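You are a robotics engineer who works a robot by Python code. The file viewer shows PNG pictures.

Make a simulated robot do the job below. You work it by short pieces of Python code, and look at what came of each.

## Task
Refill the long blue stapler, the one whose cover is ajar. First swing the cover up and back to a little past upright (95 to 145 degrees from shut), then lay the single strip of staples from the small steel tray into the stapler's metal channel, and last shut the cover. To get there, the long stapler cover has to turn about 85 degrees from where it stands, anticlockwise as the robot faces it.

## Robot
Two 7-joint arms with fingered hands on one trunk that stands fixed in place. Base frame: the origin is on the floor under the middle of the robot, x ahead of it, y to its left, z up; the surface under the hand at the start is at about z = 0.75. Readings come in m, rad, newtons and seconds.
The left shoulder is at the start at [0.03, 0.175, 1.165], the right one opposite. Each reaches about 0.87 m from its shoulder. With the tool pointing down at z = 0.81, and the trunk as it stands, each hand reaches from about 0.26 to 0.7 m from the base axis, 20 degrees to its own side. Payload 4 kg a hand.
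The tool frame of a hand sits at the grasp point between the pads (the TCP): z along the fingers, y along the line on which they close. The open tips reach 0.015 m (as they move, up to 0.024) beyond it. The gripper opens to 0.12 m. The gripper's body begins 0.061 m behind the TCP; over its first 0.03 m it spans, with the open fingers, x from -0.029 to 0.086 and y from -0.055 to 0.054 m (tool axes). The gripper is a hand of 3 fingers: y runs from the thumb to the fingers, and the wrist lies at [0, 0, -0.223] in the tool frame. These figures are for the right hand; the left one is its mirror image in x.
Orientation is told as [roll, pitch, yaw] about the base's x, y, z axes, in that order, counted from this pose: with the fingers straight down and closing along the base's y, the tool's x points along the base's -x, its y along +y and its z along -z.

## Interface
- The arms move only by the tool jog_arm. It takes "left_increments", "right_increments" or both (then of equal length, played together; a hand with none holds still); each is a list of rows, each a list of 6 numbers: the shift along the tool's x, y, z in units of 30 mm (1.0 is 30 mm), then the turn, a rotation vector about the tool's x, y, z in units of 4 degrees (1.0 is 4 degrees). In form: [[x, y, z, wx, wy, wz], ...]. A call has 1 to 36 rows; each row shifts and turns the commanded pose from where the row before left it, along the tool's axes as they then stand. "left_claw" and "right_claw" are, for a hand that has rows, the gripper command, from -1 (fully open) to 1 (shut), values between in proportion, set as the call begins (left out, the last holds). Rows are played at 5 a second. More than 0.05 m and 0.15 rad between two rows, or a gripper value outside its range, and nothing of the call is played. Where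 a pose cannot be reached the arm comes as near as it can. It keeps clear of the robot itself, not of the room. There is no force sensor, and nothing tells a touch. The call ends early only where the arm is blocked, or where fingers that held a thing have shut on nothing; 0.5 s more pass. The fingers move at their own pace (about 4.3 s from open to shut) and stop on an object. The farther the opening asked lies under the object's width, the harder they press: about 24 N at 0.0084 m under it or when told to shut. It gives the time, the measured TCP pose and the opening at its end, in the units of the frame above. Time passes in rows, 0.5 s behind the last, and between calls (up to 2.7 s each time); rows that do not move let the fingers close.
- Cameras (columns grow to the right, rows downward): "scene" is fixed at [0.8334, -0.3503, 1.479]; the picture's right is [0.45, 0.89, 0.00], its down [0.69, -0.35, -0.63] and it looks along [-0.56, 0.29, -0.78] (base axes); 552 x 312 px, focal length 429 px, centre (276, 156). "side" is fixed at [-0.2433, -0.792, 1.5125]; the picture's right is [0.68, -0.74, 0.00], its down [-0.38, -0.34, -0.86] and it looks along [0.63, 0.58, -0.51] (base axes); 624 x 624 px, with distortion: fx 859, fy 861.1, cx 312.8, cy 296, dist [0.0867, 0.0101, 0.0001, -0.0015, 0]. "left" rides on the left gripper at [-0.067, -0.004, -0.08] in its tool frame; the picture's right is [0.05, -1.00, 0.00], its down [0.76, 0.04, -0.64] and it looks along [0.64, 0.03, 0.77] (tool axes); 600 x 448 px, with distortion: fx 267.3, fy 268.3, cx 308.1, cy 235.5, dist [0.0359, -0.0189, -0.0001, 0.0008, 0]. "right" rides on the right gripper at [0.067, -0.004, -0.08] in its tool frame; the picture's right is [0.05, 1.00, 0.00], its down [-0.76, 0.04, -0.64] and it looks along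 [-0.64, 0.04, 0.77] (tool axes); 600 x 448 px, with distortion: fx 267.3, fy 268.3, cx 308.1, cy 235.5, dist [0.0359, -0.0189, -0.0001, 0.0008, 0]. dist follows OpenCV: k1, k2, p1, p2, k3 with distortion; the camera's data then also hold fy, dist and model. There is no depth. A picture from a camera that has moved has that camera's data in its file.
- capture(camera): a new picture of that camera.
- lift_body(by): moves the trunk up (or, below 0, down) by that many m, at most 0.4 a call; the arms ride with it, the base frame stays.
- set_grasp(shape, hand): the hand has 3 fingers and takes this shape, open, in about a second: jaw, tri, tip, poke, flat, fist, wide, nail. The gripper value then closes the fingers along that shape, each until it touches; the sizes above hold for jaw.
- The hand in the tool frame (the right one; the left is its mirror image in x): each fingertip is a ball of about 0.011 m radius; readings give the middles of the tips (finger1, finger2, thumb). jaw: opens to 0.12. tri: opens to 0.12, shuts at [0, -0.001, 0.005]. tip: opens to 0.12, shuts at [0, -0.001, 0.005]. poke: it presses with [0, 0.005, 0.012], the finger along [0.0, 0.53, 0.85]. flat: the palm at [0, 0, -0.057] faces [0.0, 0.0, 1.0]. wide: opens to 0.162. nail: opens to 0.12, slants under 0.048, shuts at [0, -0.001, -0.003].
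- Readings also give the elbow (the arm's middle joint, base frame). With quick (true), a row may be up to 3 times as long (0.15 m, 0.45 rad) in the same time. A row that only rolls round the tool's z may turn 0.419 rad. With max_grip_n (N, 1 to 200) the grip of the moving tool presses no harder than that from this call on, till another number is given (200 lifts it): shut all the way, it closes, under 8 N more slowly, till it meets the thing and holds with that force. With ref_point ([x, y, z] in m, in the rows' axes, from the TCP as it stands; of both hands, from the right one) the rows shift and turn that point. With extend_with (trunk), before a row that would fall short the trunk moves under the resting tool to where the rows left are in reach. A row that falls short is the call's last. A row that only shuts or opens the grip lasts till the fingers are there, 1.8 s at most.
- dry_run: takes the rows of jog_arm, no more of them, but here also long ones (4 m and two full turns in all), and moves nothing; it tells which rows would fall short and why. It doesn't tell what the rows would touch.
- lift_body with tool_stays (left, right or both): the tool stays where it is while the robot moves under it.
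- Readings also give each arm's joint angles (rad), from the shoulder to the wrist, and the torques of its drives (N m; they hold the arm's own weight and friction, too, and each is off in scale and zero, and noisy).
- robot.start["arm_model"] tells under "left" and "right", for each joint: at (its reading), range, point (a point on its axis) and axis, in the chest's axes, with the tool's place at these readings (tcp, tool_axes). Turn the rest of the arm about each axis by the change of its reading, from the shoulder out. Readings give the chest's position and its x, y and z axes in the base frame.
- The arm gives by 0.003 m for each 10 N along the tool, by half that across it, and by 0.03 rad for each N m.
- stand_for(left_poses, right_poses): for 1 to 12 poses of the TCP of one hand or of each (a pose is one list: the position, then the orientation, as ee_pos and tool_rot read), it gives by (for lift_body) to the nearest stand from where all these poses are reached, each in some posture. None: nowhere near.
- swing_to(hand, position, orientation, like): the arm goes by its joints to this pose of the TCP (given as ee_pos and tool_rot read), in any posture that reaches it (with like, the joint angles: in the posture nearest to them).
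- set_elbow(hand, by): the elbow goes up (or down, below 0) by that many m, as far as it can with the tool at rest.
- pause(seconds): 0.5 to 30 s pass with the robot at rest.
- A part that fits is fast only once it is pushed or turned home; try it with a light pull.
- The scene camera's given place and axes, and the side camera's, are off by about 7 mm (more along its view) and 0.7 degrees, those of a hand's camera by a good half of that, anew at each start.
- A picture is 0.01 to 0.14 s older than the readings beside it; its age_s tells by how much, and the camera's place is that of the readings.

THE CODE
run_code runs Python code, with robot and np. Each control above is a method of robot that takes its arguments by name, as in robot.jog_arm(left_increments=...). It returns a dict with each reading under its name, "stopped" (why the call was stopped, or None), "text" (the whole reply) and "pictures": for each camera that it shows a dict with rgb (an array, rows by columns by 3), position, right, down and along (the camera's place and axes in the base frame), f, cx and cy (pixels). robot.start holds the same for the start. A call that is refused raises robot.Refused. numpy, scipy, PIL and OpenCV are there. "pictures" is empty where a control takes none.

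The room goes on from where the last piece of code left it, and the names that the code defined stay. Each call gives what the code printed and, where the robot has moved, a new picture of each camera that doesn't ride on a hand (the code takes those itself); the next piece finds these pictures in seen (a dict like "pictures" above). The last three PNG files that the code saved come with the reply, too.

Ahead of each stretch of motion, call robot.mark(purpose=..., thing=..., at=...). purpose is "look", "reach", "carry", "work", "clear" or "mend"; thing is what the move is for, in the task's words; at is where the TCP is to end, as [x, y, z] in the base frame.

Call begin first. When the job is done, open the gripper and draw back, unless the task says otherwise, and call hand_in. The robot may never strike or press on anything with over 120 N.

Request:
begin()

```text
The code runs in /workdir/runs/start0.
time_s: 0.0
left_ee_pos: [0.5159, 0.0252, 1.0505]
left_tool_rot: [0.001, -0.001, 0.001]
left_grip_width: 0.1198
left_shape: jaw
left_fingertips: [[-0.0148, 0.0706, 0.0046], [0.0148, 0.0711, 0.0052], [-0.0004, -0.072, 0.0029]]
left_joint angles: [-0.419, 0.764, -0.105, 1.492, -0.302, 1.028, 2.086]
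left_joint torques: [-4.67, -14.39, 2.4, -5.68, -0.04, -0.06, 0.1]
left_elbow: [0.2662, 0.1567, 1.4032]
right_ee_pos: [0.4676, -0.3557, 1.0316]
right_tool_rot: [0.0, 0.001, -0.002]
right_grip_width: 0.1198
right_shape: jaw
right_fingertips: [[0.0155, 0.0702, 0.0049], [-0.0147, 0.0698, 0.0053], [0.0005, -0.0717, 0.0027]]
right_joint angles: [0.36, 0.463, 0.072, 1.681, -0.457, 0.944, -1.607]
right_joint torques: [-4.73, -18.37, 1.06, -7.06, 0.06, -0.14, -0.17]
right_elbow: [0.1976, -0.3312, 1.407]
trunk travel left (down, up): [-0.227, 0.313]
chest position: [0.0005, 0.0004, 1.1652]
chest axes: [[1.0, 0.0, -0.0004], [0.0, 1.0, 0.0], [0.0004, 0.0, 1.0]]
at 0 s; pictures: scene, side
```

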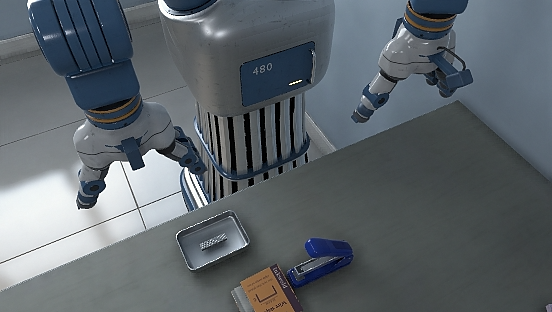

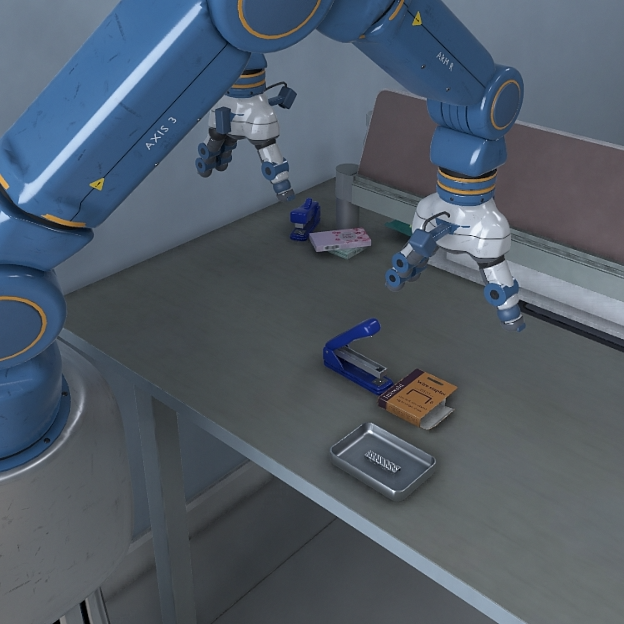

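```python
import cv2, json
from PIL import Image
print(robot.start.keys())
print(json.dumps(robot.start['arm_model'],default=str))
P={}
for c in ['scene','side','left','right']:
    r=robot.capture(camera=c)
    P[c]=r['pictures'][c]
    print(c,{k:v for k,v in P[c].items() if k!='rgb'})
print(r['text'])
def crop(p,x0,y0,x1,y1,s,name):
    im=p['rgb'] if isinstance(p,dict) else p
    im=cv2.resize(np.ascontiguousarray(im[y0:y1,x0:x1]),None,fx=s,fy=s,interpolation=cv2.INTER_CUBIC)
    Image.fromarray(im).save(name)
Image.fromarray(np.hstack([P['left']['rgb'],P['right']['rgb']])).save('hands.png')
crop(P['scene'],160,190,380,312,5,'sc.png')
crop(P['side'],300,300,480,520,5,'si.png')
```

```text
dict_keys(['stopped', 'text', 'time_s', 'left_ee_pos', 'left_tool_rot', 'left_grip_width', 'left_shape', 'left_fingertips', 'left_joint angles', 'left_joint torques', 'left_elbow', 'right_ee_pos', 'right_tool_rot', 'right_grip_width', 'right_shape', 'right_fingertips', 'right_joint angles', 'right_joint torques', 'right_elbow', 'trunk travel left (down, up)', 'chest position', 'chest axes', 'pictures', 'arm_model'])
{"left": {"at": [-0.41853, 0.76463, -0.10385, 1.49226, -0.30194, 1.02782, 2.08514], "range": [[-2.25147, 2.25147], [-1.46608, 2.05949], [-2.56563, 2.56563], [0.03491, 2.56563], [-2.86234, 2.86234], [-2.00713, 2.00713], [-3.00197, 3.00197]], "point": [[0.0296, 0.1202, -0.1501], [0.0295, 0.175, 0.0002], [0.0926, 0.1734, 0.0775], [0.265, 0.1543, 0.2372], [0.3591, 0.1135, 0.2158], [0.5148, 0.0255, 0.108], [0.5149, 0.0255, 0.038]], "axis": [[-0.0004, 0.3429, 0.9394], [0.4065, 0.8583, -0.3132], [-0.6322, 0.0168, -0.7747], [0.3359, 0.9069, -0.2545], [-0.7457, 0.4211, 0.5164], [0.4919, 0.8707, 0.0002], [-0.0005, 0.0, 1.0]], "slides": [false, false, false, false, false, false, false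], "tcp": [0.5149, 0.0255, -0.1146], "tool_axes": [[-1.0, -0.0001, -0.0005], [-0.0001, 1.0, 0.0], [0.0005, 0.0, -1.0]]}, "right": {"at": [0.36006, 0.46269, 0.07173, 1.68075, -0.4571, 0.9444, -1.60762], "range": [[-2.25147, 2.25147], [-1.46608, 2.05949], [-2.56563, 2.56563], [0.03491, 2.56563], [-2.86234, 2.86234], [-2.00713, 2.00713], [-3.00197, 3.00197]], "point": [[0.0296, -0.1201, -0.1501], [0.0295, -0.175, 0.0002], [0.0712, -0.2204, 0.0788], [0.1994, -0.3291, 0.244], [0.2973, -0.3486, 0.2126], [0.4665, -0.3548, 0.0902], [0.4665, -0.3548, 0.0202]], "axis": [[0.0004, 0.3429, -0.9394], [0.3522, 0.8791, 0.321], [0.4174, -0.4546, 0.7869], [0.2914, 0.8871, 0.3579], [0.8098, -0.0295, -0.586], [0.0367, 0.9993, 0.0003], [0.0004, 0.0003, -1.0]], "slides": [false, false, false, false, false, false, false], "tcp": [0.4666, -0.3547, -0.1324], "tool_axes": [[-1.0, -0.0001, -0.0004], [-0.0001, 1.0, 0.0003], [0.0004, 0.0003, -1.0]]}}
scene {'position': array([ 0.8334, -0.3503,  1.479 ]), 'right': array([0.4538, 0.8911, 0.    ]), 'down': array([ 0.6913, -0.3521, -0.6309]), 'along': array([-0.5622,  0.2863, -0.7758]), 'f': 428.6, 'cx': 276.0, 'cy': 156.0, 'age_s': 0.036}
side {'position': array([-0.2433, -0.792 ,  1.5125]), 'right': array([ 0.6751, -0.7377,  0.    ]), 'down': array([-0.3758, -0.3439, -0.8605]), 'along': array([ 0.6348,  0.581 , -0.5094]), 'f': 859.0, 'cx': 312.8, 'cy': 296.0, 'fy': 861.1, 'dist': array([ 0.0867,  0.0101,  0.0001, -0.0015,  0.    ]), 'model': 'radial', 'age_s': 0.024}
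left {'position': array([0.5807, 0.023 , 1.1302]), 'right': array([-5.450e-02, -9.985e-01, -1.000e-04]), 'down': array([-0.7631,  0.0416,  0.6449]), 'along': array([-0.644 ,  0.0353, -0.7642]), 'f': 267.3, 'cx': 308.1, 'cy': 235.5, 'fy': 268.3, 'dist': array([ 0.0359, -0.0189, -0.0001,  0.0008,  0.    ]), 'model': 'radial', 'age_s': 0.047}
right {'position': array([ 0.4003, -0.3592,  1.1115]), 'right': array([-0.0542,  0.9985,  0.    ]), 'down': array([0.7653, 0.0416, 0.6424]), 'along': array([ 0.6414,  0.0349, -0.7664]), 'f': 267.3, 'cx': 308.1, 'cy': 235.5, 'fy': 268.3, 'dist': array([ 0.0359, -0.0189, -0.0001,  0.0008,  0.    ]), 'model': 'radial', 'age_s': 0.031}
taken
at 0 s; pictures: hands.png, sc.png, si.png
```

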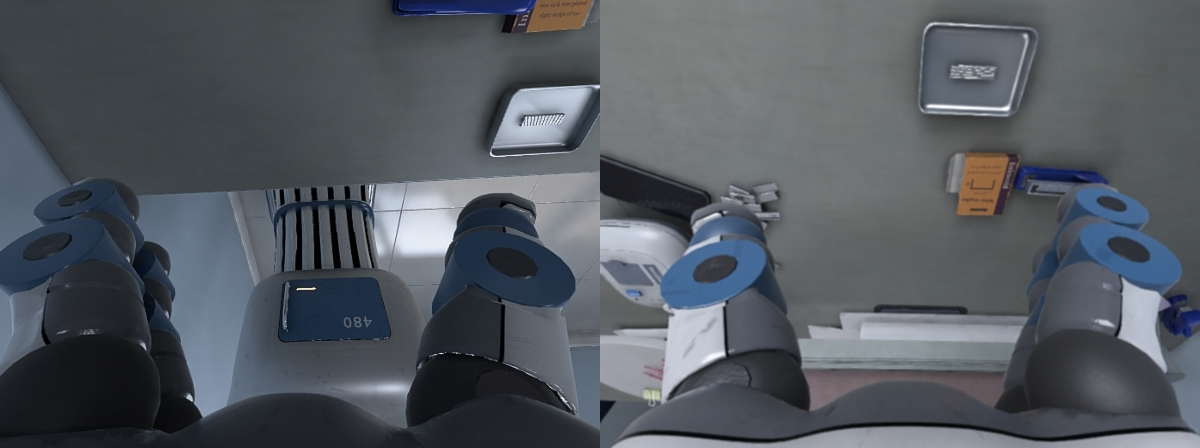

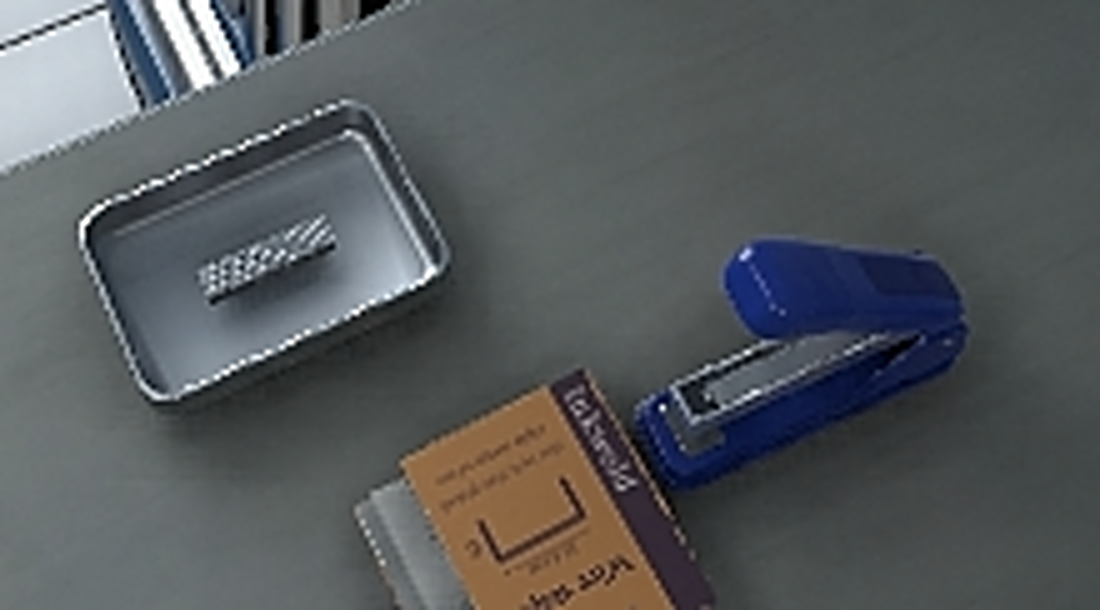

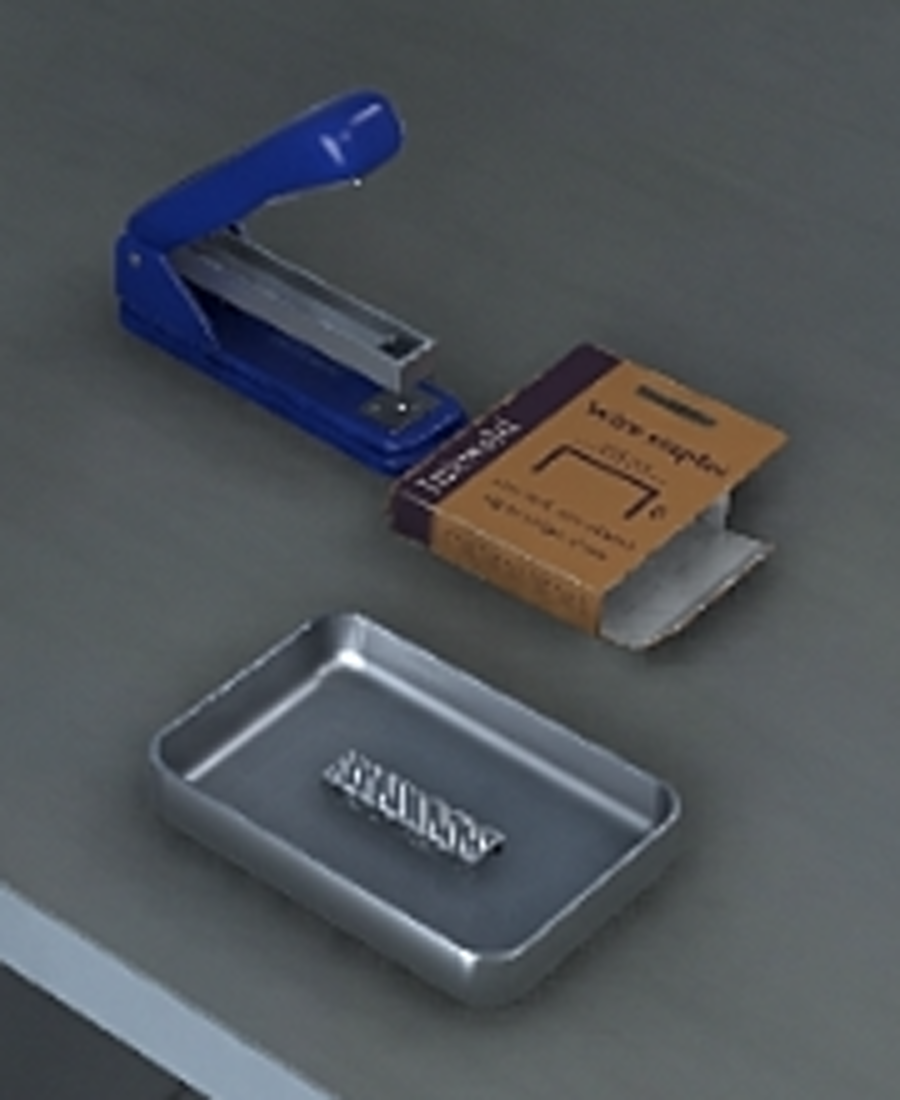

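```python
from scipy.spatial.transform import Rotation as Rot
from scipy.optimize import least_squares
def camR(p): return np.array([p['right'],p['down'],p['along']],float)
def Kd(p):
    K=np.array([[p['f'],0,p['cx']],[0,p.get('fy',p['f']),p['cy']],[0,0,1]],float)
    return K,np.array(p.get('dist',np.zeros(5)),float)
def ray(p,uv):
    K,d=Kd(p)
    n=cv2.undistortPoints(np.array([[uv]],float),K,d)[0,0]
    v=camR(p).T@np.array([n[0],n[1],1]); return np.array(p['position'],float),v/np.linalg.norm(v)
def proj(p,X):
    K,d=Kd(p); X=np.atleast_2d(np.array(X,float))
    c=(X-p['position'])@camR(p).T
    return cv2.projectPoints(c,np.zeros(3),np.zeros(3),K,d)[0][:,0]
def onz(p,uv,z):
    o,v=ray(p,uv); return o+v*(z-o[2])/v[2]
def tri(obs):
    A=np.zeros((3,3));b=np.zeros(3)
    for p,uv in obs:
        o,v=ray(p,uv);M=np.eye(3)-np.outer(v,v);A+=M;b+=M@o
    X=np.linalg.solve(A,b)
    return X,[np.round(proj(p,X)[0]-uv,1) for p,uv in obs]
def avg(c,n=8):
    ps=[robot.capture(camera=c)['pictures'][c] for i in range(n)]
    p=dict(ps[-1]); p['rgb']=np.mean([q['rgb'].astype(float) for q in ps],0).round().astype(np.uint8)
    p['sd']=np.std([q['rgb'].astype(float) for q in ps],0).mean()
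    return p
def gcrop(p,x0,y0,x1,y1,s,name,gamma=0.75,pts=None,step=10,lines=None):
    im=p['rgb'][y0:y1,x0:x1].astype(float)/255
    im=(im**gamma*255).astype(np.uint8)
    im=cv2.resize(np.ascontiguousarray(im),None,fx=s,fy=s,interpolation=cv2.INTER_CUBIC)
    f=lambda u,v:(int(round((u-x0+.5)*s)),int(round((v-y0+.5)*s)))
    for u in range((x0//step+1)*step,x1,step):
        a=f(u,y0)[0]; cv2.line(im,(a,0),(a,8),(255,255,0),1); cv2.putText(im,str(u),(a-12,20),0,.35,(255,255,0),1)
    for v in range((y0//step+1)*step,y1,step):
        a=f(x0,v)[1]; cv2.line(im,(0,a),(8,a),(255,255,0),1); cv2.putText(im,str(v),(10,a+4),0,.35,(255,255,0),1)
    if pts is not None:
        for q in pts: cv2.circle(im,f(*q),3,(255,0,0),1)
    if lines is not None:
        for L in lines:
            for a,b in zip(L[:-1],L[1:]): cv2.line(im,f(*a),f(*b),(0,255,0),1)
    if name: Image.fromarray(im).save(name)
    return im
A0={c:avg(c,4) for c in P}
print({c:A0[c]['sd'] for c in A0}, robot.capture(camera='side').keys())
gcrop(A0['right'],400,140,520,220,9,'a.png')
gcrop(A0['side'],310,305,410,405,9,'b.png')
gcrop(A0['scene'],270,225,370,300,10,'c.png')
```

```text
{'scene': np.float64(0.5967078304011147), 'side': np.float64(0.6031506802767481), 'left': np.float64(3.4026287214138966), 'right': np.float64(2.8595622223705752)} dict_keys(['stopped', 'text', 'taken', 'pictures'])
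at 0 s; pictures: a.png, b.png, c.png
```

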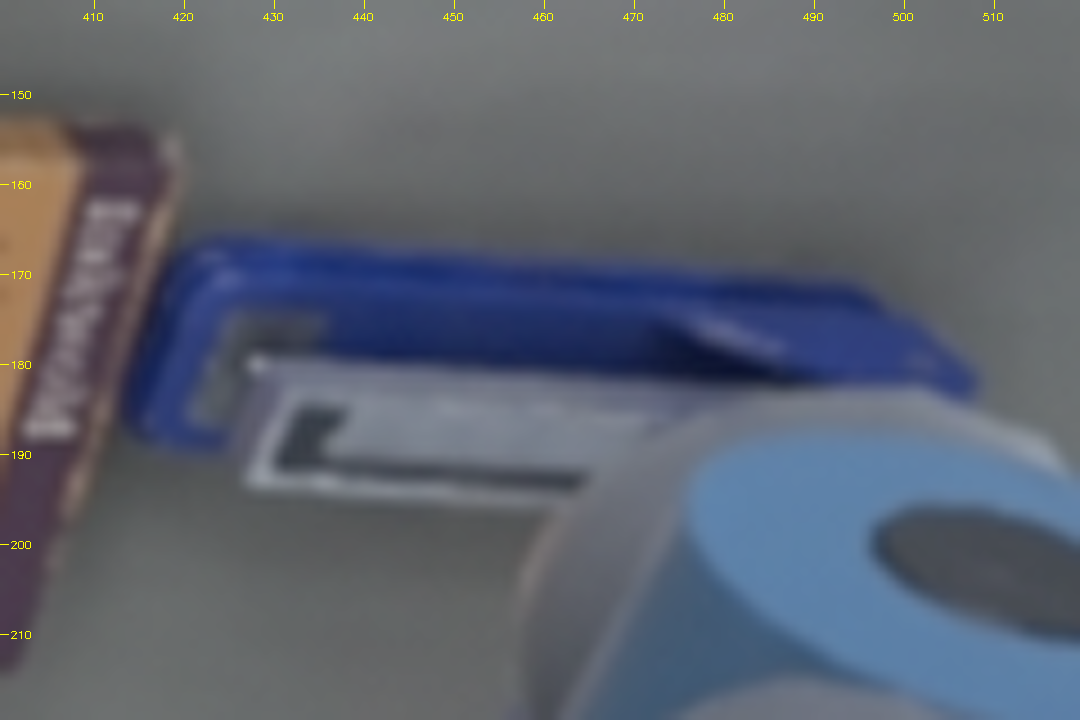

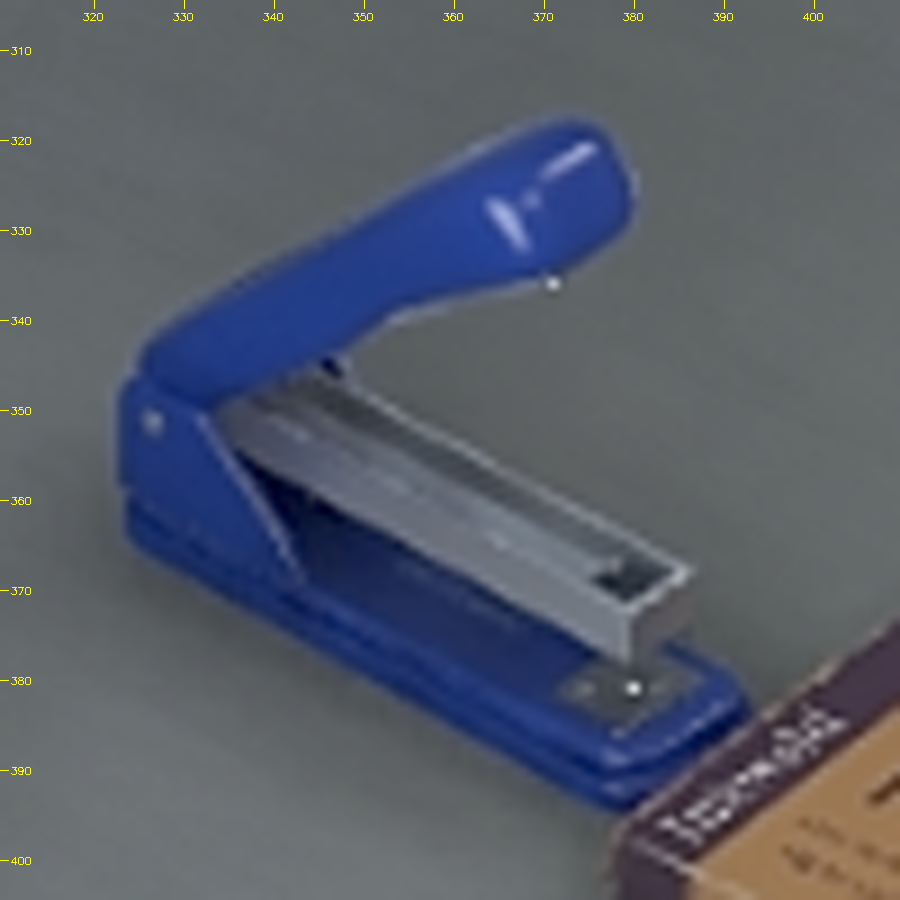

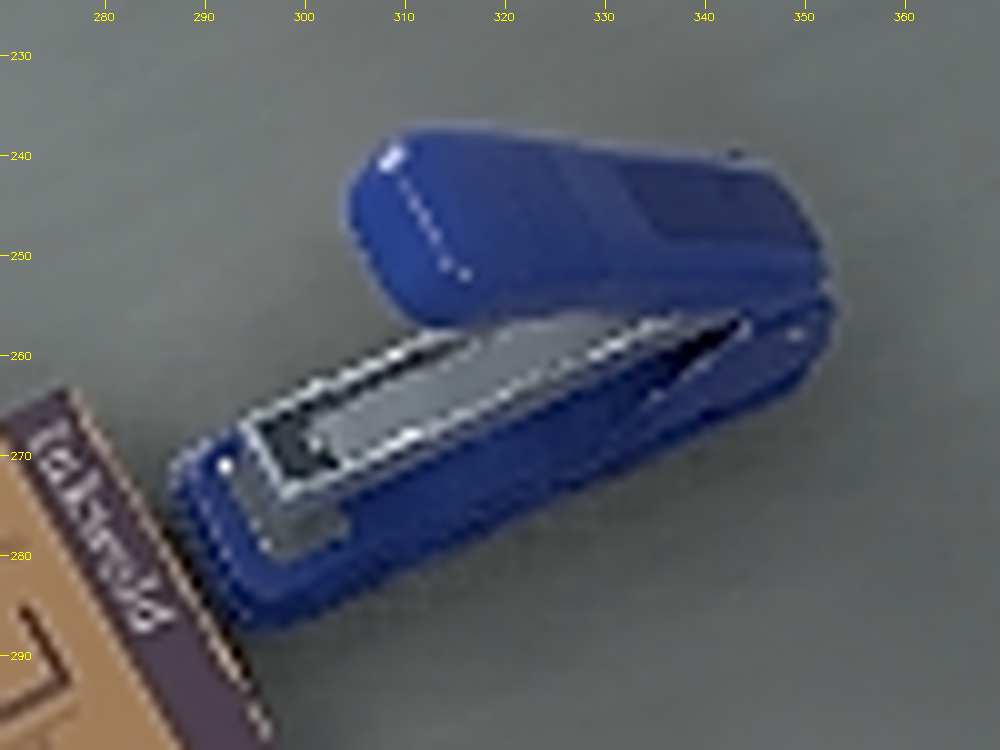

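```python
A0={c:avg(c,12 if c in('left','right') else 3) for c in P}
gcrop(A0['right'],305,10,450,225,5,'a.png')
gcrop(A0['left'],380,0,600,170,5,'b.png')
gcrop(A0['side'],320,360,470,510,7,'c.png')
S,D,L,R_=A0['scene'],A0['side'],A0['left'],A0['right']
print(tri([(S,(294,266.7)),(D,(379.5,372.5)),(R_,(430.5,183))]))
print(tri([(S,(298.7,274.3)),(D,(386.5,367.7)),(R_,(427.3,193.5))]))
```

```text
(array([ 0.5672614 , -0.18201807,  0.78857097]), [array([-0.9,  1.7]), array([ 0.8, -0.9]), array([ 3.1, -1.7])])
(array([ 0.58310516, -0.18163841,  0.78901483]), [array([-1. ,  1.8]), array([ 0.5, -1.2]), array([ 2.5, -1.7])])
at 0 s; pictures: a.png, b.png, c.png
```

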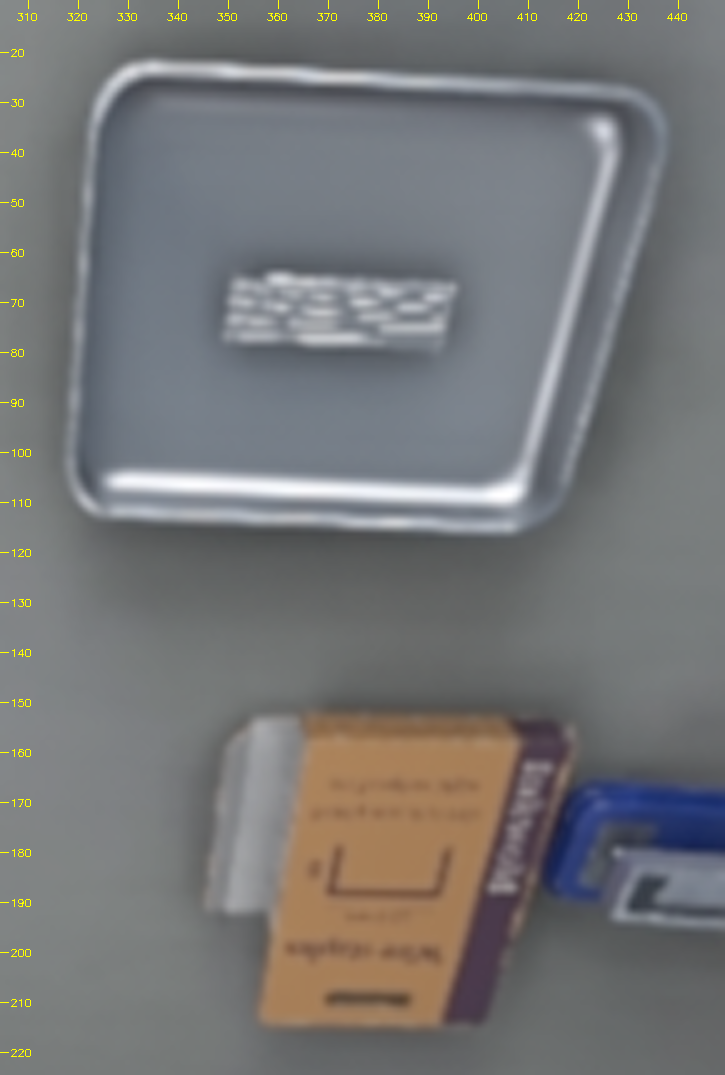

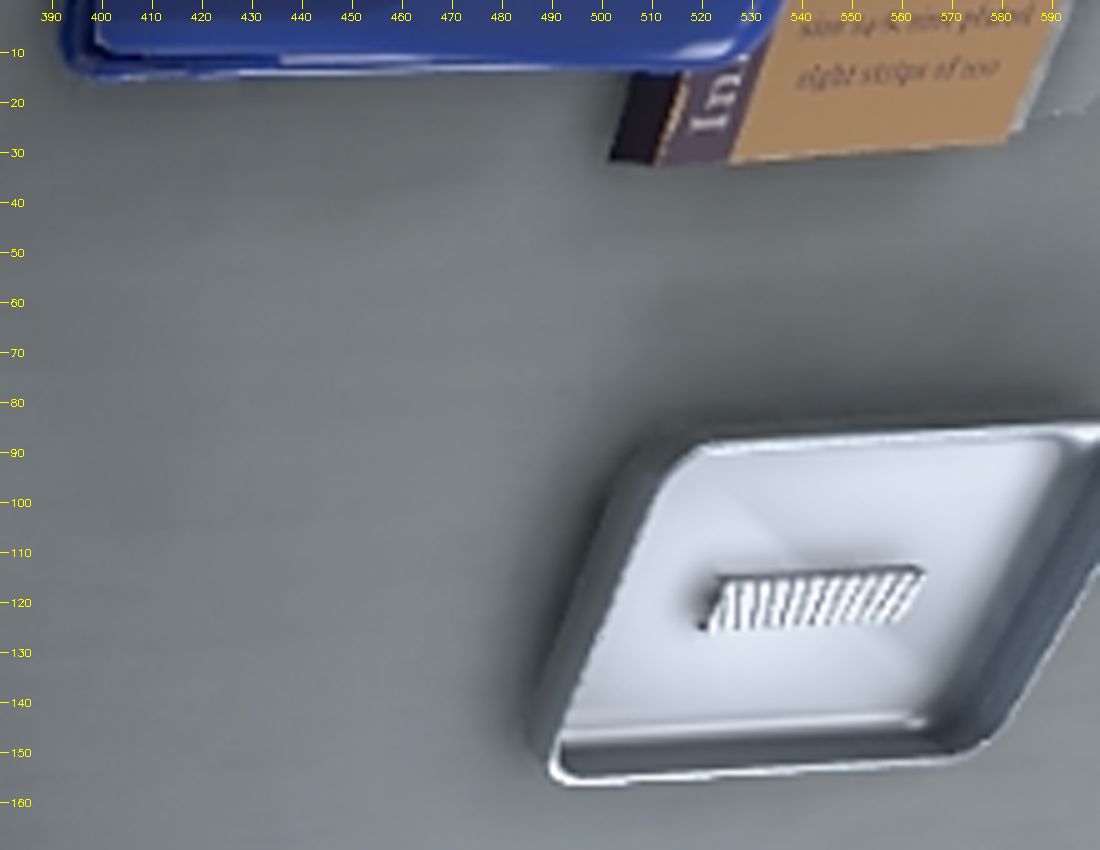

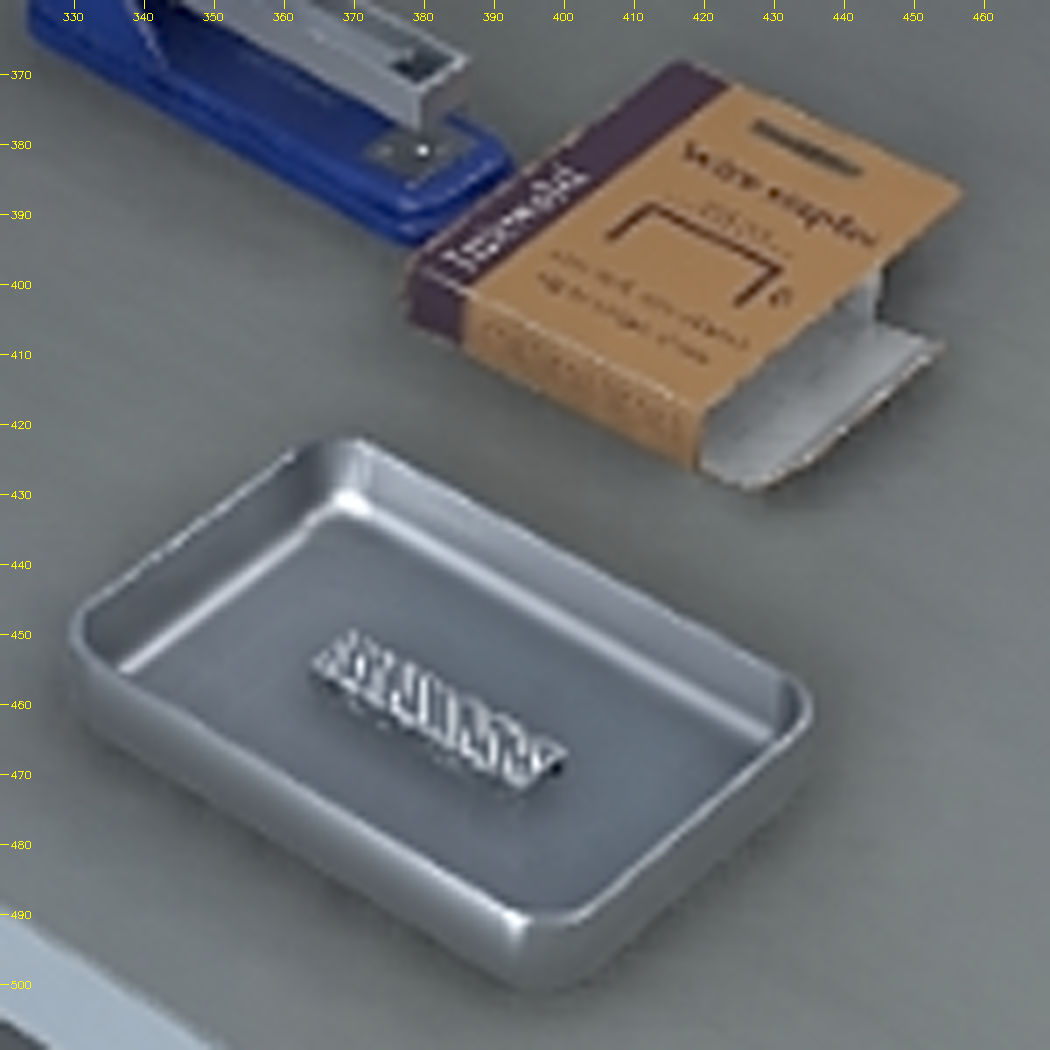

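```python
R0=np.diag([-1.,1,-1])
def Rt(rpy): return Rot.from_euler('xyz',rpy).as_matrix()@R0
def rpy_of(R): return Rot.from_matrix(R@R0.T).as_euler('xyz')
st=robot.start
def tips(r,h): return np.array(r[h+'_ee_pos'])+np.array(r[h+'_fingertips'])@Rt(r[h+'_tool_rot']).T
T=np.vstack([tips(st,'left'),tips(st,'right')])
print(proj(S,T),proj(D,T))
ims=[]
for p in (S,D):
    row=[]
    for q in proj(p,T):
        x0=int(np.clip(q[0]-20,0,p['rgb'].shape[1]-40));y0=int(np.clip(q[1]-20,0,270 if p is S else 580))
        row.append(gcrop(p,x0,y0,x0+40,y0+40,8,None,pts=proj(p,T)))
    ims.append(np.vstack([np.hstack(row[:3]),np.hstack(row[3:])]))
Image.fromarray(ims[0]).save('a.png');Image.fromarray(ims[1]).save('b.png')
gcrop(S,165,200,315,312,7,'c.png')
```

```text
[[451.89791777  92.98717561]
 [438.66881442  81.34091201]
 [366.4456074  117.5545399 ]
 [191.41451988 155.28070202]
 [198.9614357  171.3689326 ]
 [ 87.07921707 202.45929324]] [[221.03181037 160.83427901]
 [205.35705234 166.90226025]
 [285.24024106 189.96766648]
 [396.6026709  280.61364907]
 [412.80287654 271.59933357]
 [512.47121919 318.6764212 ]]
at 0 s; pictures: a.png, b.png, c.png
```

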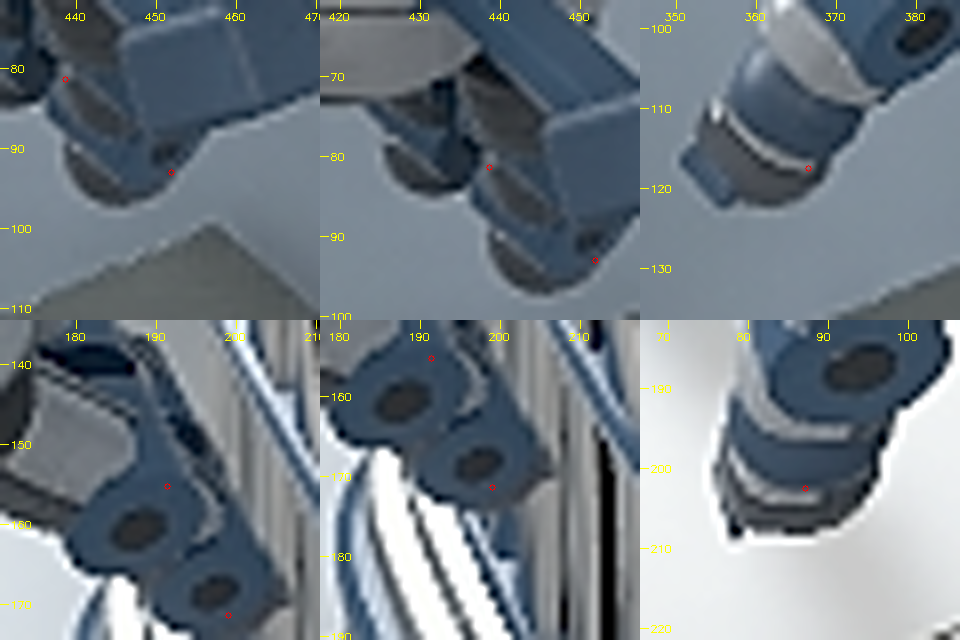

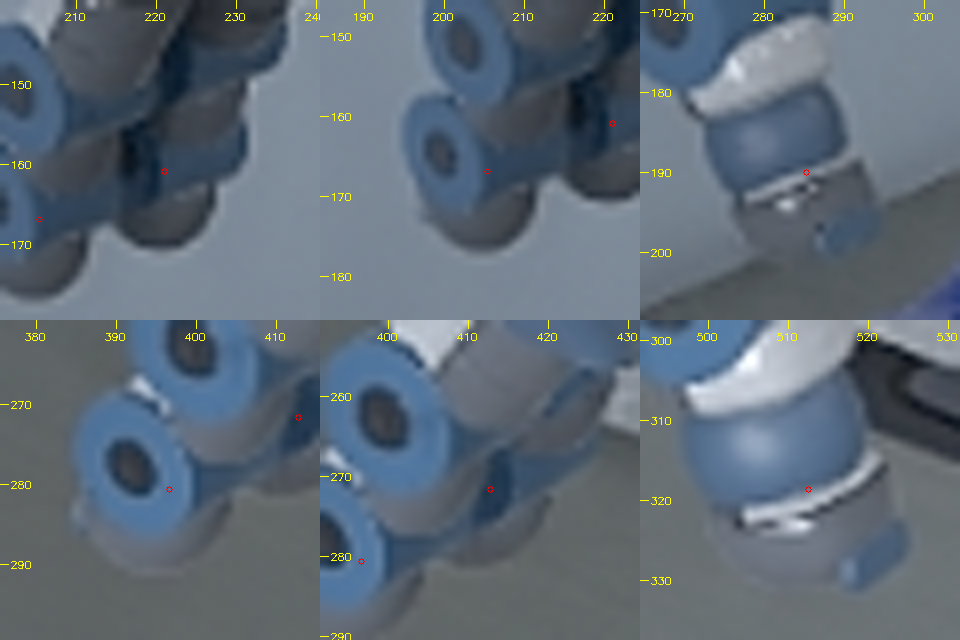

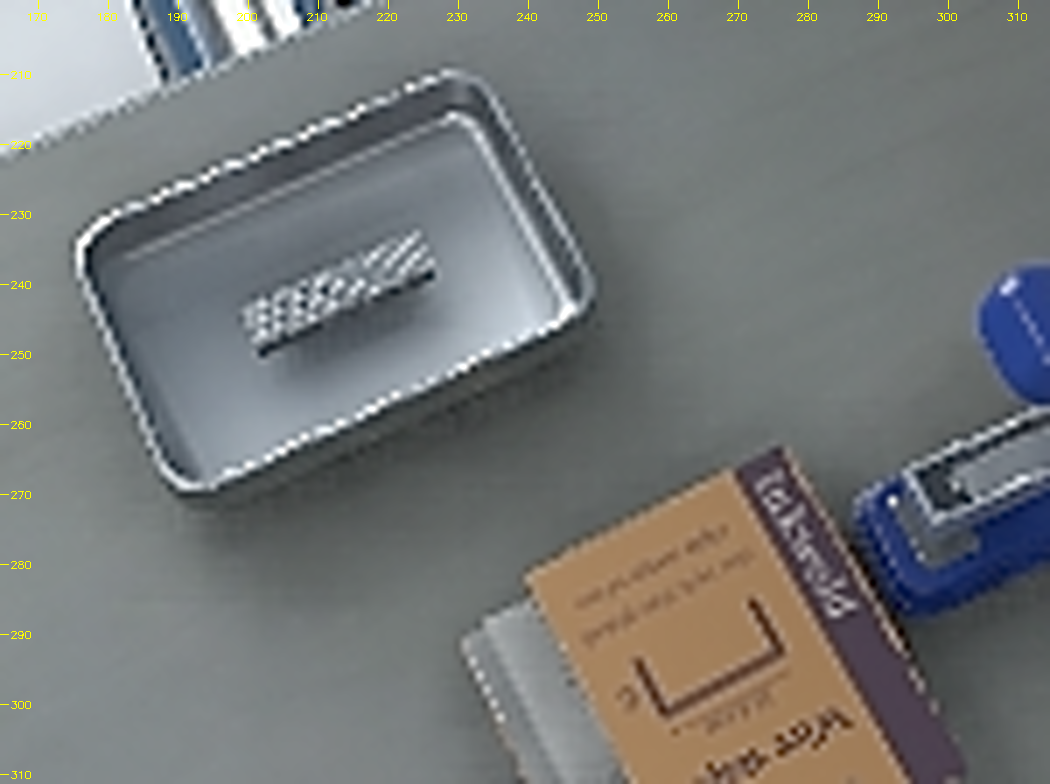

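```python
CAMS=['scene','side','left','right']
for c in CAMS: A0[c]['name']=c
corr={c:np.zeros(6) for c in CAMS}
def fix(p,cr=None):
    c=(cr or corr)[p['name']]
    R=camR(p); q=dict(p)
    q['position']=np.array(p['position'])+R.T@c[:3]
    R2=Rot.from_rotvec(c[3:]).as_matrix()@R
    q['right'],q['down'],q['along']=R2
    return q
OBS={
'B1':[(S,(269.3,266.5)),(D,(386,401)),(R_,(408.5,157)),(L,(525.5,32))],
'B2':[(S,(239.5,282)),(D,(419.5,418.3)),(R_,(365.5,156)),(L,(581.5,27.5))],
'B3':[(D,(457,386.5)),(R_,(356.3,214.2))],
'B4':[(D,(424.3,371.5)),(R_,(393,214.3))],
'I1':[(S,(276.3,292.6)),(D,(412.3,388.7)),(R_,(392.3,188.3))],
'I2':[(S,(259.7,301.6)),(D,(431,397.8)),(R_,(370.7,188))],
'I3':[(S,(272.5,285)),(D,(406.5,393.6)),(R_,(394,179.3))],
'I4':[(S,(255.7,293.5)),(D,(424.7,403)),(R_,(372.3,178.7))],
's1':[(S,(224,232)),(D,(363.7,454.3)),(R_,(396,66.5)),(L,(521.5,126))],
's2':[(S,(227,237.5)),(D,(369.8,449)),(R_,(392.8,79.5)),(L,(525.5,116))],
's3':[(S,(198.7,243)),(D,(394.3,472.3)),(R_,(351,65)),(L,(560,123.5))],
's4':[(S,(201.5,249)),(D,(400.5,466.5)),(R_,(349,77.7)),(L,(565,114))],
'c1':[(S,(294,266.7)),(D,(379.5,372.5)),(R_,(430.5,183))],
'c2':[(S,(298.7,274.3)),(D,(386.5,367.7)),(R_,(427.3,193.5))]}
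KNOWN=[(S,T[0],(445.4,90.3),1),(S,T[1],(432.2,78),1),(S,T[2],(361.5,115),1.5),(S,T[5],(85,200),1.5),
(D,T[0],(220.5,163.3),1),(D,T[1],(204.3,169.5),1),(D,T[3],(395.5,282),1),(D,T[4],(411.3,272),1),(D,T[5],(511.5,321),1.5)]
def bundle(extra=None,verbose=True):
    global corr,PT
    names=list(OBS)
    X0=np.array([tri([(fix(p),uv) for p,uv in OBS[n]])[0] for n in names])
    def res(x):
        cr={c:x[6*i:6*i+6] for i,c in enumerate(CAMS)}
        X=x[24:].reshape(-1,3); r=[]; cache={}
        def F(p):
            if id(p) not in cache: cache[id(p)]=fix(p,cr)
            return cache[id(p)]
        for c in CAMS:
            k=1 if c in('scene','side') else .55
            r+=list(cr[c][:3]/(k*np.array([.004,.004,.007])))+list(cr[c][3:]/(k*.008))
        for n,Xi in zip(names,X):
            for p,uv in OBS[n]: r+=list((proj(F(p),Xi)[0]-uv)/p.get('sig',.5))
        for p,Xi,uv,s in KNOWN: r+=list((proj(F(p),Xi)[0]-uv)/s)
        d=dict(zip(names,X))
        zb=[d[n][2] for n in names if n[0] in 'BI']; r+=list((zb-np.mean(zb))/.0005)
        zb=[d[n][2] for n in ['s1','s2','s3','s4']]; r+=list((zb-np.mean(zb))/.0005)
        if extra: r+=list(extra(d))
        return np.array(r)
    s=least_squares(res,np.r_[np.concatenate([corr[c] for c in CAMS]),X0.ravel()],loss='soft_l1',x_scale=.005)
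    corr={c:s.x[6*i:6*i+6] for i,c in enumerate(CAMS)}
    PT=dict(zip(names,s.x[24:].reshape(-1,3)))
    sd=np.sqrt(np.diag(np.linalg.inv(s.jac.T@s.jac)))[24:].reshape(-1,3)
    if verbose:
        for c in CAMS: print(c,np.round(corr[c],4))
        for n,e in zip(names,sd): print(n,np.round(PT[n],4),np.round(e*1000,1),[tuple(np.round(proj(fix(p),PT[n])[0]-uv,1).tolist()) for p,uv in OBS[n]])
        print([tuple(np.round(proj(fix(p),X)[0]-uv,1).tolist()) for p,X,uv,s in KNOWN])
np.set_printoptions(suppress=True,precision=4,linewidth=160)
bundle()
def onx(p,uv,x):
    o,v=ray(p,uv); return o+v*(x-o[0])/v[0]
Sf,Df,Lf,Rf=[fix(p) for p in (S,D,L,R_)]
xc=(PT['c1'][0]+PT['c2'][0])/2
for w in (.012,.014,.016,.018): print(w,onx(Df,(326.7,351.2),xc-w),onx(Sf,(349.1,257.8),xc+w),onx(Rf,(502,179.5),xc-w))
print('pin',tri([(Df,(326.7,351.2)),(Rf,(502,179.5))]))
print('tip top',tri([(Df,(372,322.5)),(Sf,(311.5,246))]))
```

```text
scene [ 0.0016 -0.0001 -0.0072  0.0079 -0.0066 -0.0034]
side [ 0.0011 -0.     -0.0021 -0.002   0.0002 -0.0035]
left [ 0.0005 -0.0002  0.001   0.0007 -0.0039  0.0014]
right [ 0.0015  0.0007 -0.0062  0.0004 -0.0001 -0.0073]
B1 [ 0.5459 -0.2108  0.7649] [1.4 1.1 1.7] [(-0.1, -0.2), (-0.1, 0.2), (-0.0, 0.4), (0.0, 0.0)]
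B2 [ 0.5477 -0.2698  0.765 ] [1.5 1.2 1.7] [(-0.1, -0.2), (0.9, 0.0), (0.0, 1.0), (-0.3, 0.3)]
B3 [ 0.643 -0.266  0.765] [1.9 1.4 1.8] [(0.4, -0.0), (0.3, -0.2)]
B4 [ 0.6411 -0.2081  0.765 ] [1.8 1.4 1.8] [(-0.3, -0.1), (-0.3, 0.0)]
I1 [ 0.5943 -0.2211  0.7651] [1.5 1.2 1.8] [(0.3, -0.1), (-0.1, 0.1), (-0.2, 0.0)]
I2 [ 0.5952 -0.2534  0.765 ] [1.5 1.2 1.8] [(0.2, -0.1), (-0.1, -0.0), (-0.3, 0.0)]
I3 [ 0.5795 -0.2218  0.765 ] [1.5 1.2 1.8] [(-0.2, 0.2), (-0.1, 0.0), (0.2, 0.0)]
I4 [ 0.5796 -0.2538  0.765 ] [1.5 1.2 1.8] [(-0.0, 0.1), (-0.0, -0.1), (-0.0, -0.1)]
s1 [ 0.4429 -0.2549  0.7596] [1.4 1.2 1.8] [(-0.0, 0.1), (-0.0, -0.2), (-0.5, -0.0), (-0.4, 0.0)]
s2 [ 0.4558 -0.2546  0.7596] [1.4 1.2 1.8] [(-0.2, -0.0), (-0.1, 0.2), (0.0, 0.1), (-0.0, -0.1)]
s3 [ 0.4433 -0.3054  0.7593] [1.5 1.2 1.8] [(0.3, 0.4), (0.1, -0.3), (0.1, -0.5), (0.3, 0.1)]
s4 [ 0.4559 -0.3053  0.7595] [1.5 1.2 1.8] [(0.0, -0.1), (-0.2, 0.3), (0.5, -0.1), (0.6, -0.4)]
c1 [ 0.5737 -0.1766  0.7832] [1.4 1.2 1.8] [(-0.1, 0.1), (0.2, 0.1), (0.3, 0.1)]
c2 [ 0.5899 -0.1762  0.7836] [1.4 1.2 1.8] [(-0.0, 0.1), (-0.1, -0.2), (-0.1, -0.1)]
[(0.2, -0.5), (0.4, 0.3), (-0.3, -0.6), (0.2, -0.8), (-0.3, -0.1), (0.3, -0.2), (0.1, 0.1), (0.5, 1.1), (-0.2, -1.3)]
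0.012 [ 0.5698 -0.0771  0.7773] [ 0.5938 -0.0707  0.7536] [ 0.5698 -0.0727  0.7724]
0.014 [ 0.5678 -0.0789  0.7791] [ 0.5958 -0.073   0.7596] [ 0.5678 -0.0759  0.7764]
0.016 [ 0.5658 -0.0807  0.781 ] [ 0.5978 -0.0753  0.7656] [ 0.5658 -0.0792  0.7803]
0.018 [ 0.5638 -0.0824  0.7828] [ 0.5998 -0.0776  0.7716] [ 0.5638 -0.0825  0.7843]
pin (array([ 0.565 , -0.081 ,  0.7818]), [array([-0.2, -0.2]), array([-0.3, -0. ])])
tip top (array([ 0.5826, -0.1521,  0.8546]), [array([-0.1, -0.1]), array([-0.,  0.])])
at 0 s; pictures: none, as the robot has not moved
```

```python
def rect(p,o,eu,ev,ur,vr,res=0.0002,gamma=.75,grid=0.01):
    us=np.arange(ur[0],ur[1],res);vs=np.arange(vr[1],vr[0],-res)
    U,V=np.meshgrid(us,vs)
    X=np.array(o)+U[...,None]*np.array(eu)+V[...,None]*np.array(ev)
    c=(X.reshape(-1,3)-p['position'])@camR(p).T
    K,d=Kd(p); x=c[:,0]/c[:,2];y=c[:,1]/c[:,2];r2=x*x+y*y;k=1+d[0]*r2+d[1]*r2**2+d[4]*r2**3
    u=K[0,0]*(x*k+2*d[2]*x*y+d[3]*(r2+2*x*x))+K[0,2]; v=K[1,1]*(y*k+d[2]*(r2+2*y*y)+2*d[3]*x*y)+K[1,2]
    bad=(c[:,2]<=0)|(r2>2.6); u[bad]=-10
    im=cv2.remap(np.ascontiguousarray(p['rgb']),u.reshape(U.shape).astype(np.float32),v.reshape(U.shape).astype(np.float32),cv2.INTER_CUBIC)
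    im=((im/255.)**gamma*255).astype(np.uint8)
    if grid:
        for a in np.arange(np.ceil(ur[0]/grid),ur[1]/grid)*grid:
            i=int(round((a-ur[0])/res)); cv2.putText(im,'%d'%round(a*1000),(i-10,12),0,.33,(255,255,0),1)
            for b in np.arange(np.ceil(vr[0]/grid),vr[1]/grid)*grid:
                j=int(round((vr[1]-b)/res)); cv2.circle(im,(i,j),1,(255,255,0),-1)
        for b in np.arange(np.ceil(vr[0]/grid),vr[1]/grid)*grid:
            j=int(round((vr[1]-b)/res)); cv2.putText(im,'%d'%round(b*1000),(2,j+4),0,.33,(255,255,0),1)
    return im
def save(im,n): Image.fromarray(im).save(n)
ex,ey,ez=np.eye(3)
save(rect(Df,[.569,0,0],ey,ez,(-.2,-.05),(.74,.88)),'a.png')
save(rect(Sf,[.597,0,0],ey,ez,(-.2,-.05),(.74,.92)),'b.png')
H=np.array([.584,-.0812,.7817])
a=np.radians(35); cu=np.array([0,-np.cos(a),np.sin(a)]); cn=np.array([0,np.sin(a),np.cos(a)])
save(np.vstack([rect(p,H+cn*.014,cu,ex,(-.02,.13),(-.035,.035)) for p in (Sf,Lf)]),'c.png')

def rows_between(p0,Ra,p1,Rb):
    return list(Ra.T@(p1-p0)/.03)+list(Rot.from_matrix(Ra.T@Rb).as_rotvec()/np.radians(4))
def rows_for(p0,Ra,poses):
    out=[]
    for p,R in poses:
        out.append([float(v) for v in rows_between(np.array(p0),Ra,np.array(p),R)]);p0,Ra=np.array(p),R
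    return out
def RZ(d): return Rot.from_euler('z',d,degrees=True).as_matrix()
def RX(d): return Rot.from_euler('x',d,degrees=True).as_matrix()
def RY(d): return Rot.from_euler('y',d,degrees=True).as_matrix()
pr,Rr=np.array(st['right_ee_pos']),Rt(st['right_tool_rot'])
pl,Rl=np.array(st['left_ee_pos']),Rt(st['left_tool_rot'])
for yaw in (90,-90):
    Rg=RZ(yaw)@R0
    print(yaw,robot.dry_run(right_increments=rows_for(pr,Rr,[([.4495,-.28,.83],Rg),([.4495,-.28,.765],Rg),([.4495,-.28,.83],Rg),([.583,-.145,.83],Rg),([.583,-.145,.79],Rg)]))['text'])
for t0 in (-15,):
    Rg=RZ(-90)@R0
    poses=[]
    for ang in (35,60,90,120,60,0):
        a=np.radians(ang); poses.append((H+.088*np.array([0,-np.cos(a),np.sin(a)])+.008*np.array([0,np.sin(a),np.cos(a)]),RX(-(t0+ang-35))@Rg))
    print(robot.dry_run(left_increments=rows_for(pl,Rl,poses))['text'])
```

```text
90 every row is in reach
right fingertips at the last pose, as now bent (base frame): [[0.512, -0.159, 0.786], [0.512, -0.129, 0.786], [0.654, -0.144, 0.788]]
-90 every row is in reach
right fingertips at the last pose, as now bent (base frame): [[0.652, -0.129, 0.786], [0.652, -0.159, 0.786], [0.51, -0.144, 0.788]]
left hand would fall short: row 1, 2, 6 (row 1: the arm is stretched; short by 0.059 m and 0.332 rad; no clear posture reaches the last pose from here; with extend_with the robot looks for a place from which the rows are in reach)
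left fingertips at the last pose, as now bent (base frame): [[0.654, -0.175, 0.775], [0.654, -0.156, 0.798], [0.511, -0.167, 0.788]]
at 0 s; pictures: scene, side, a.png, b.png, c.png
```

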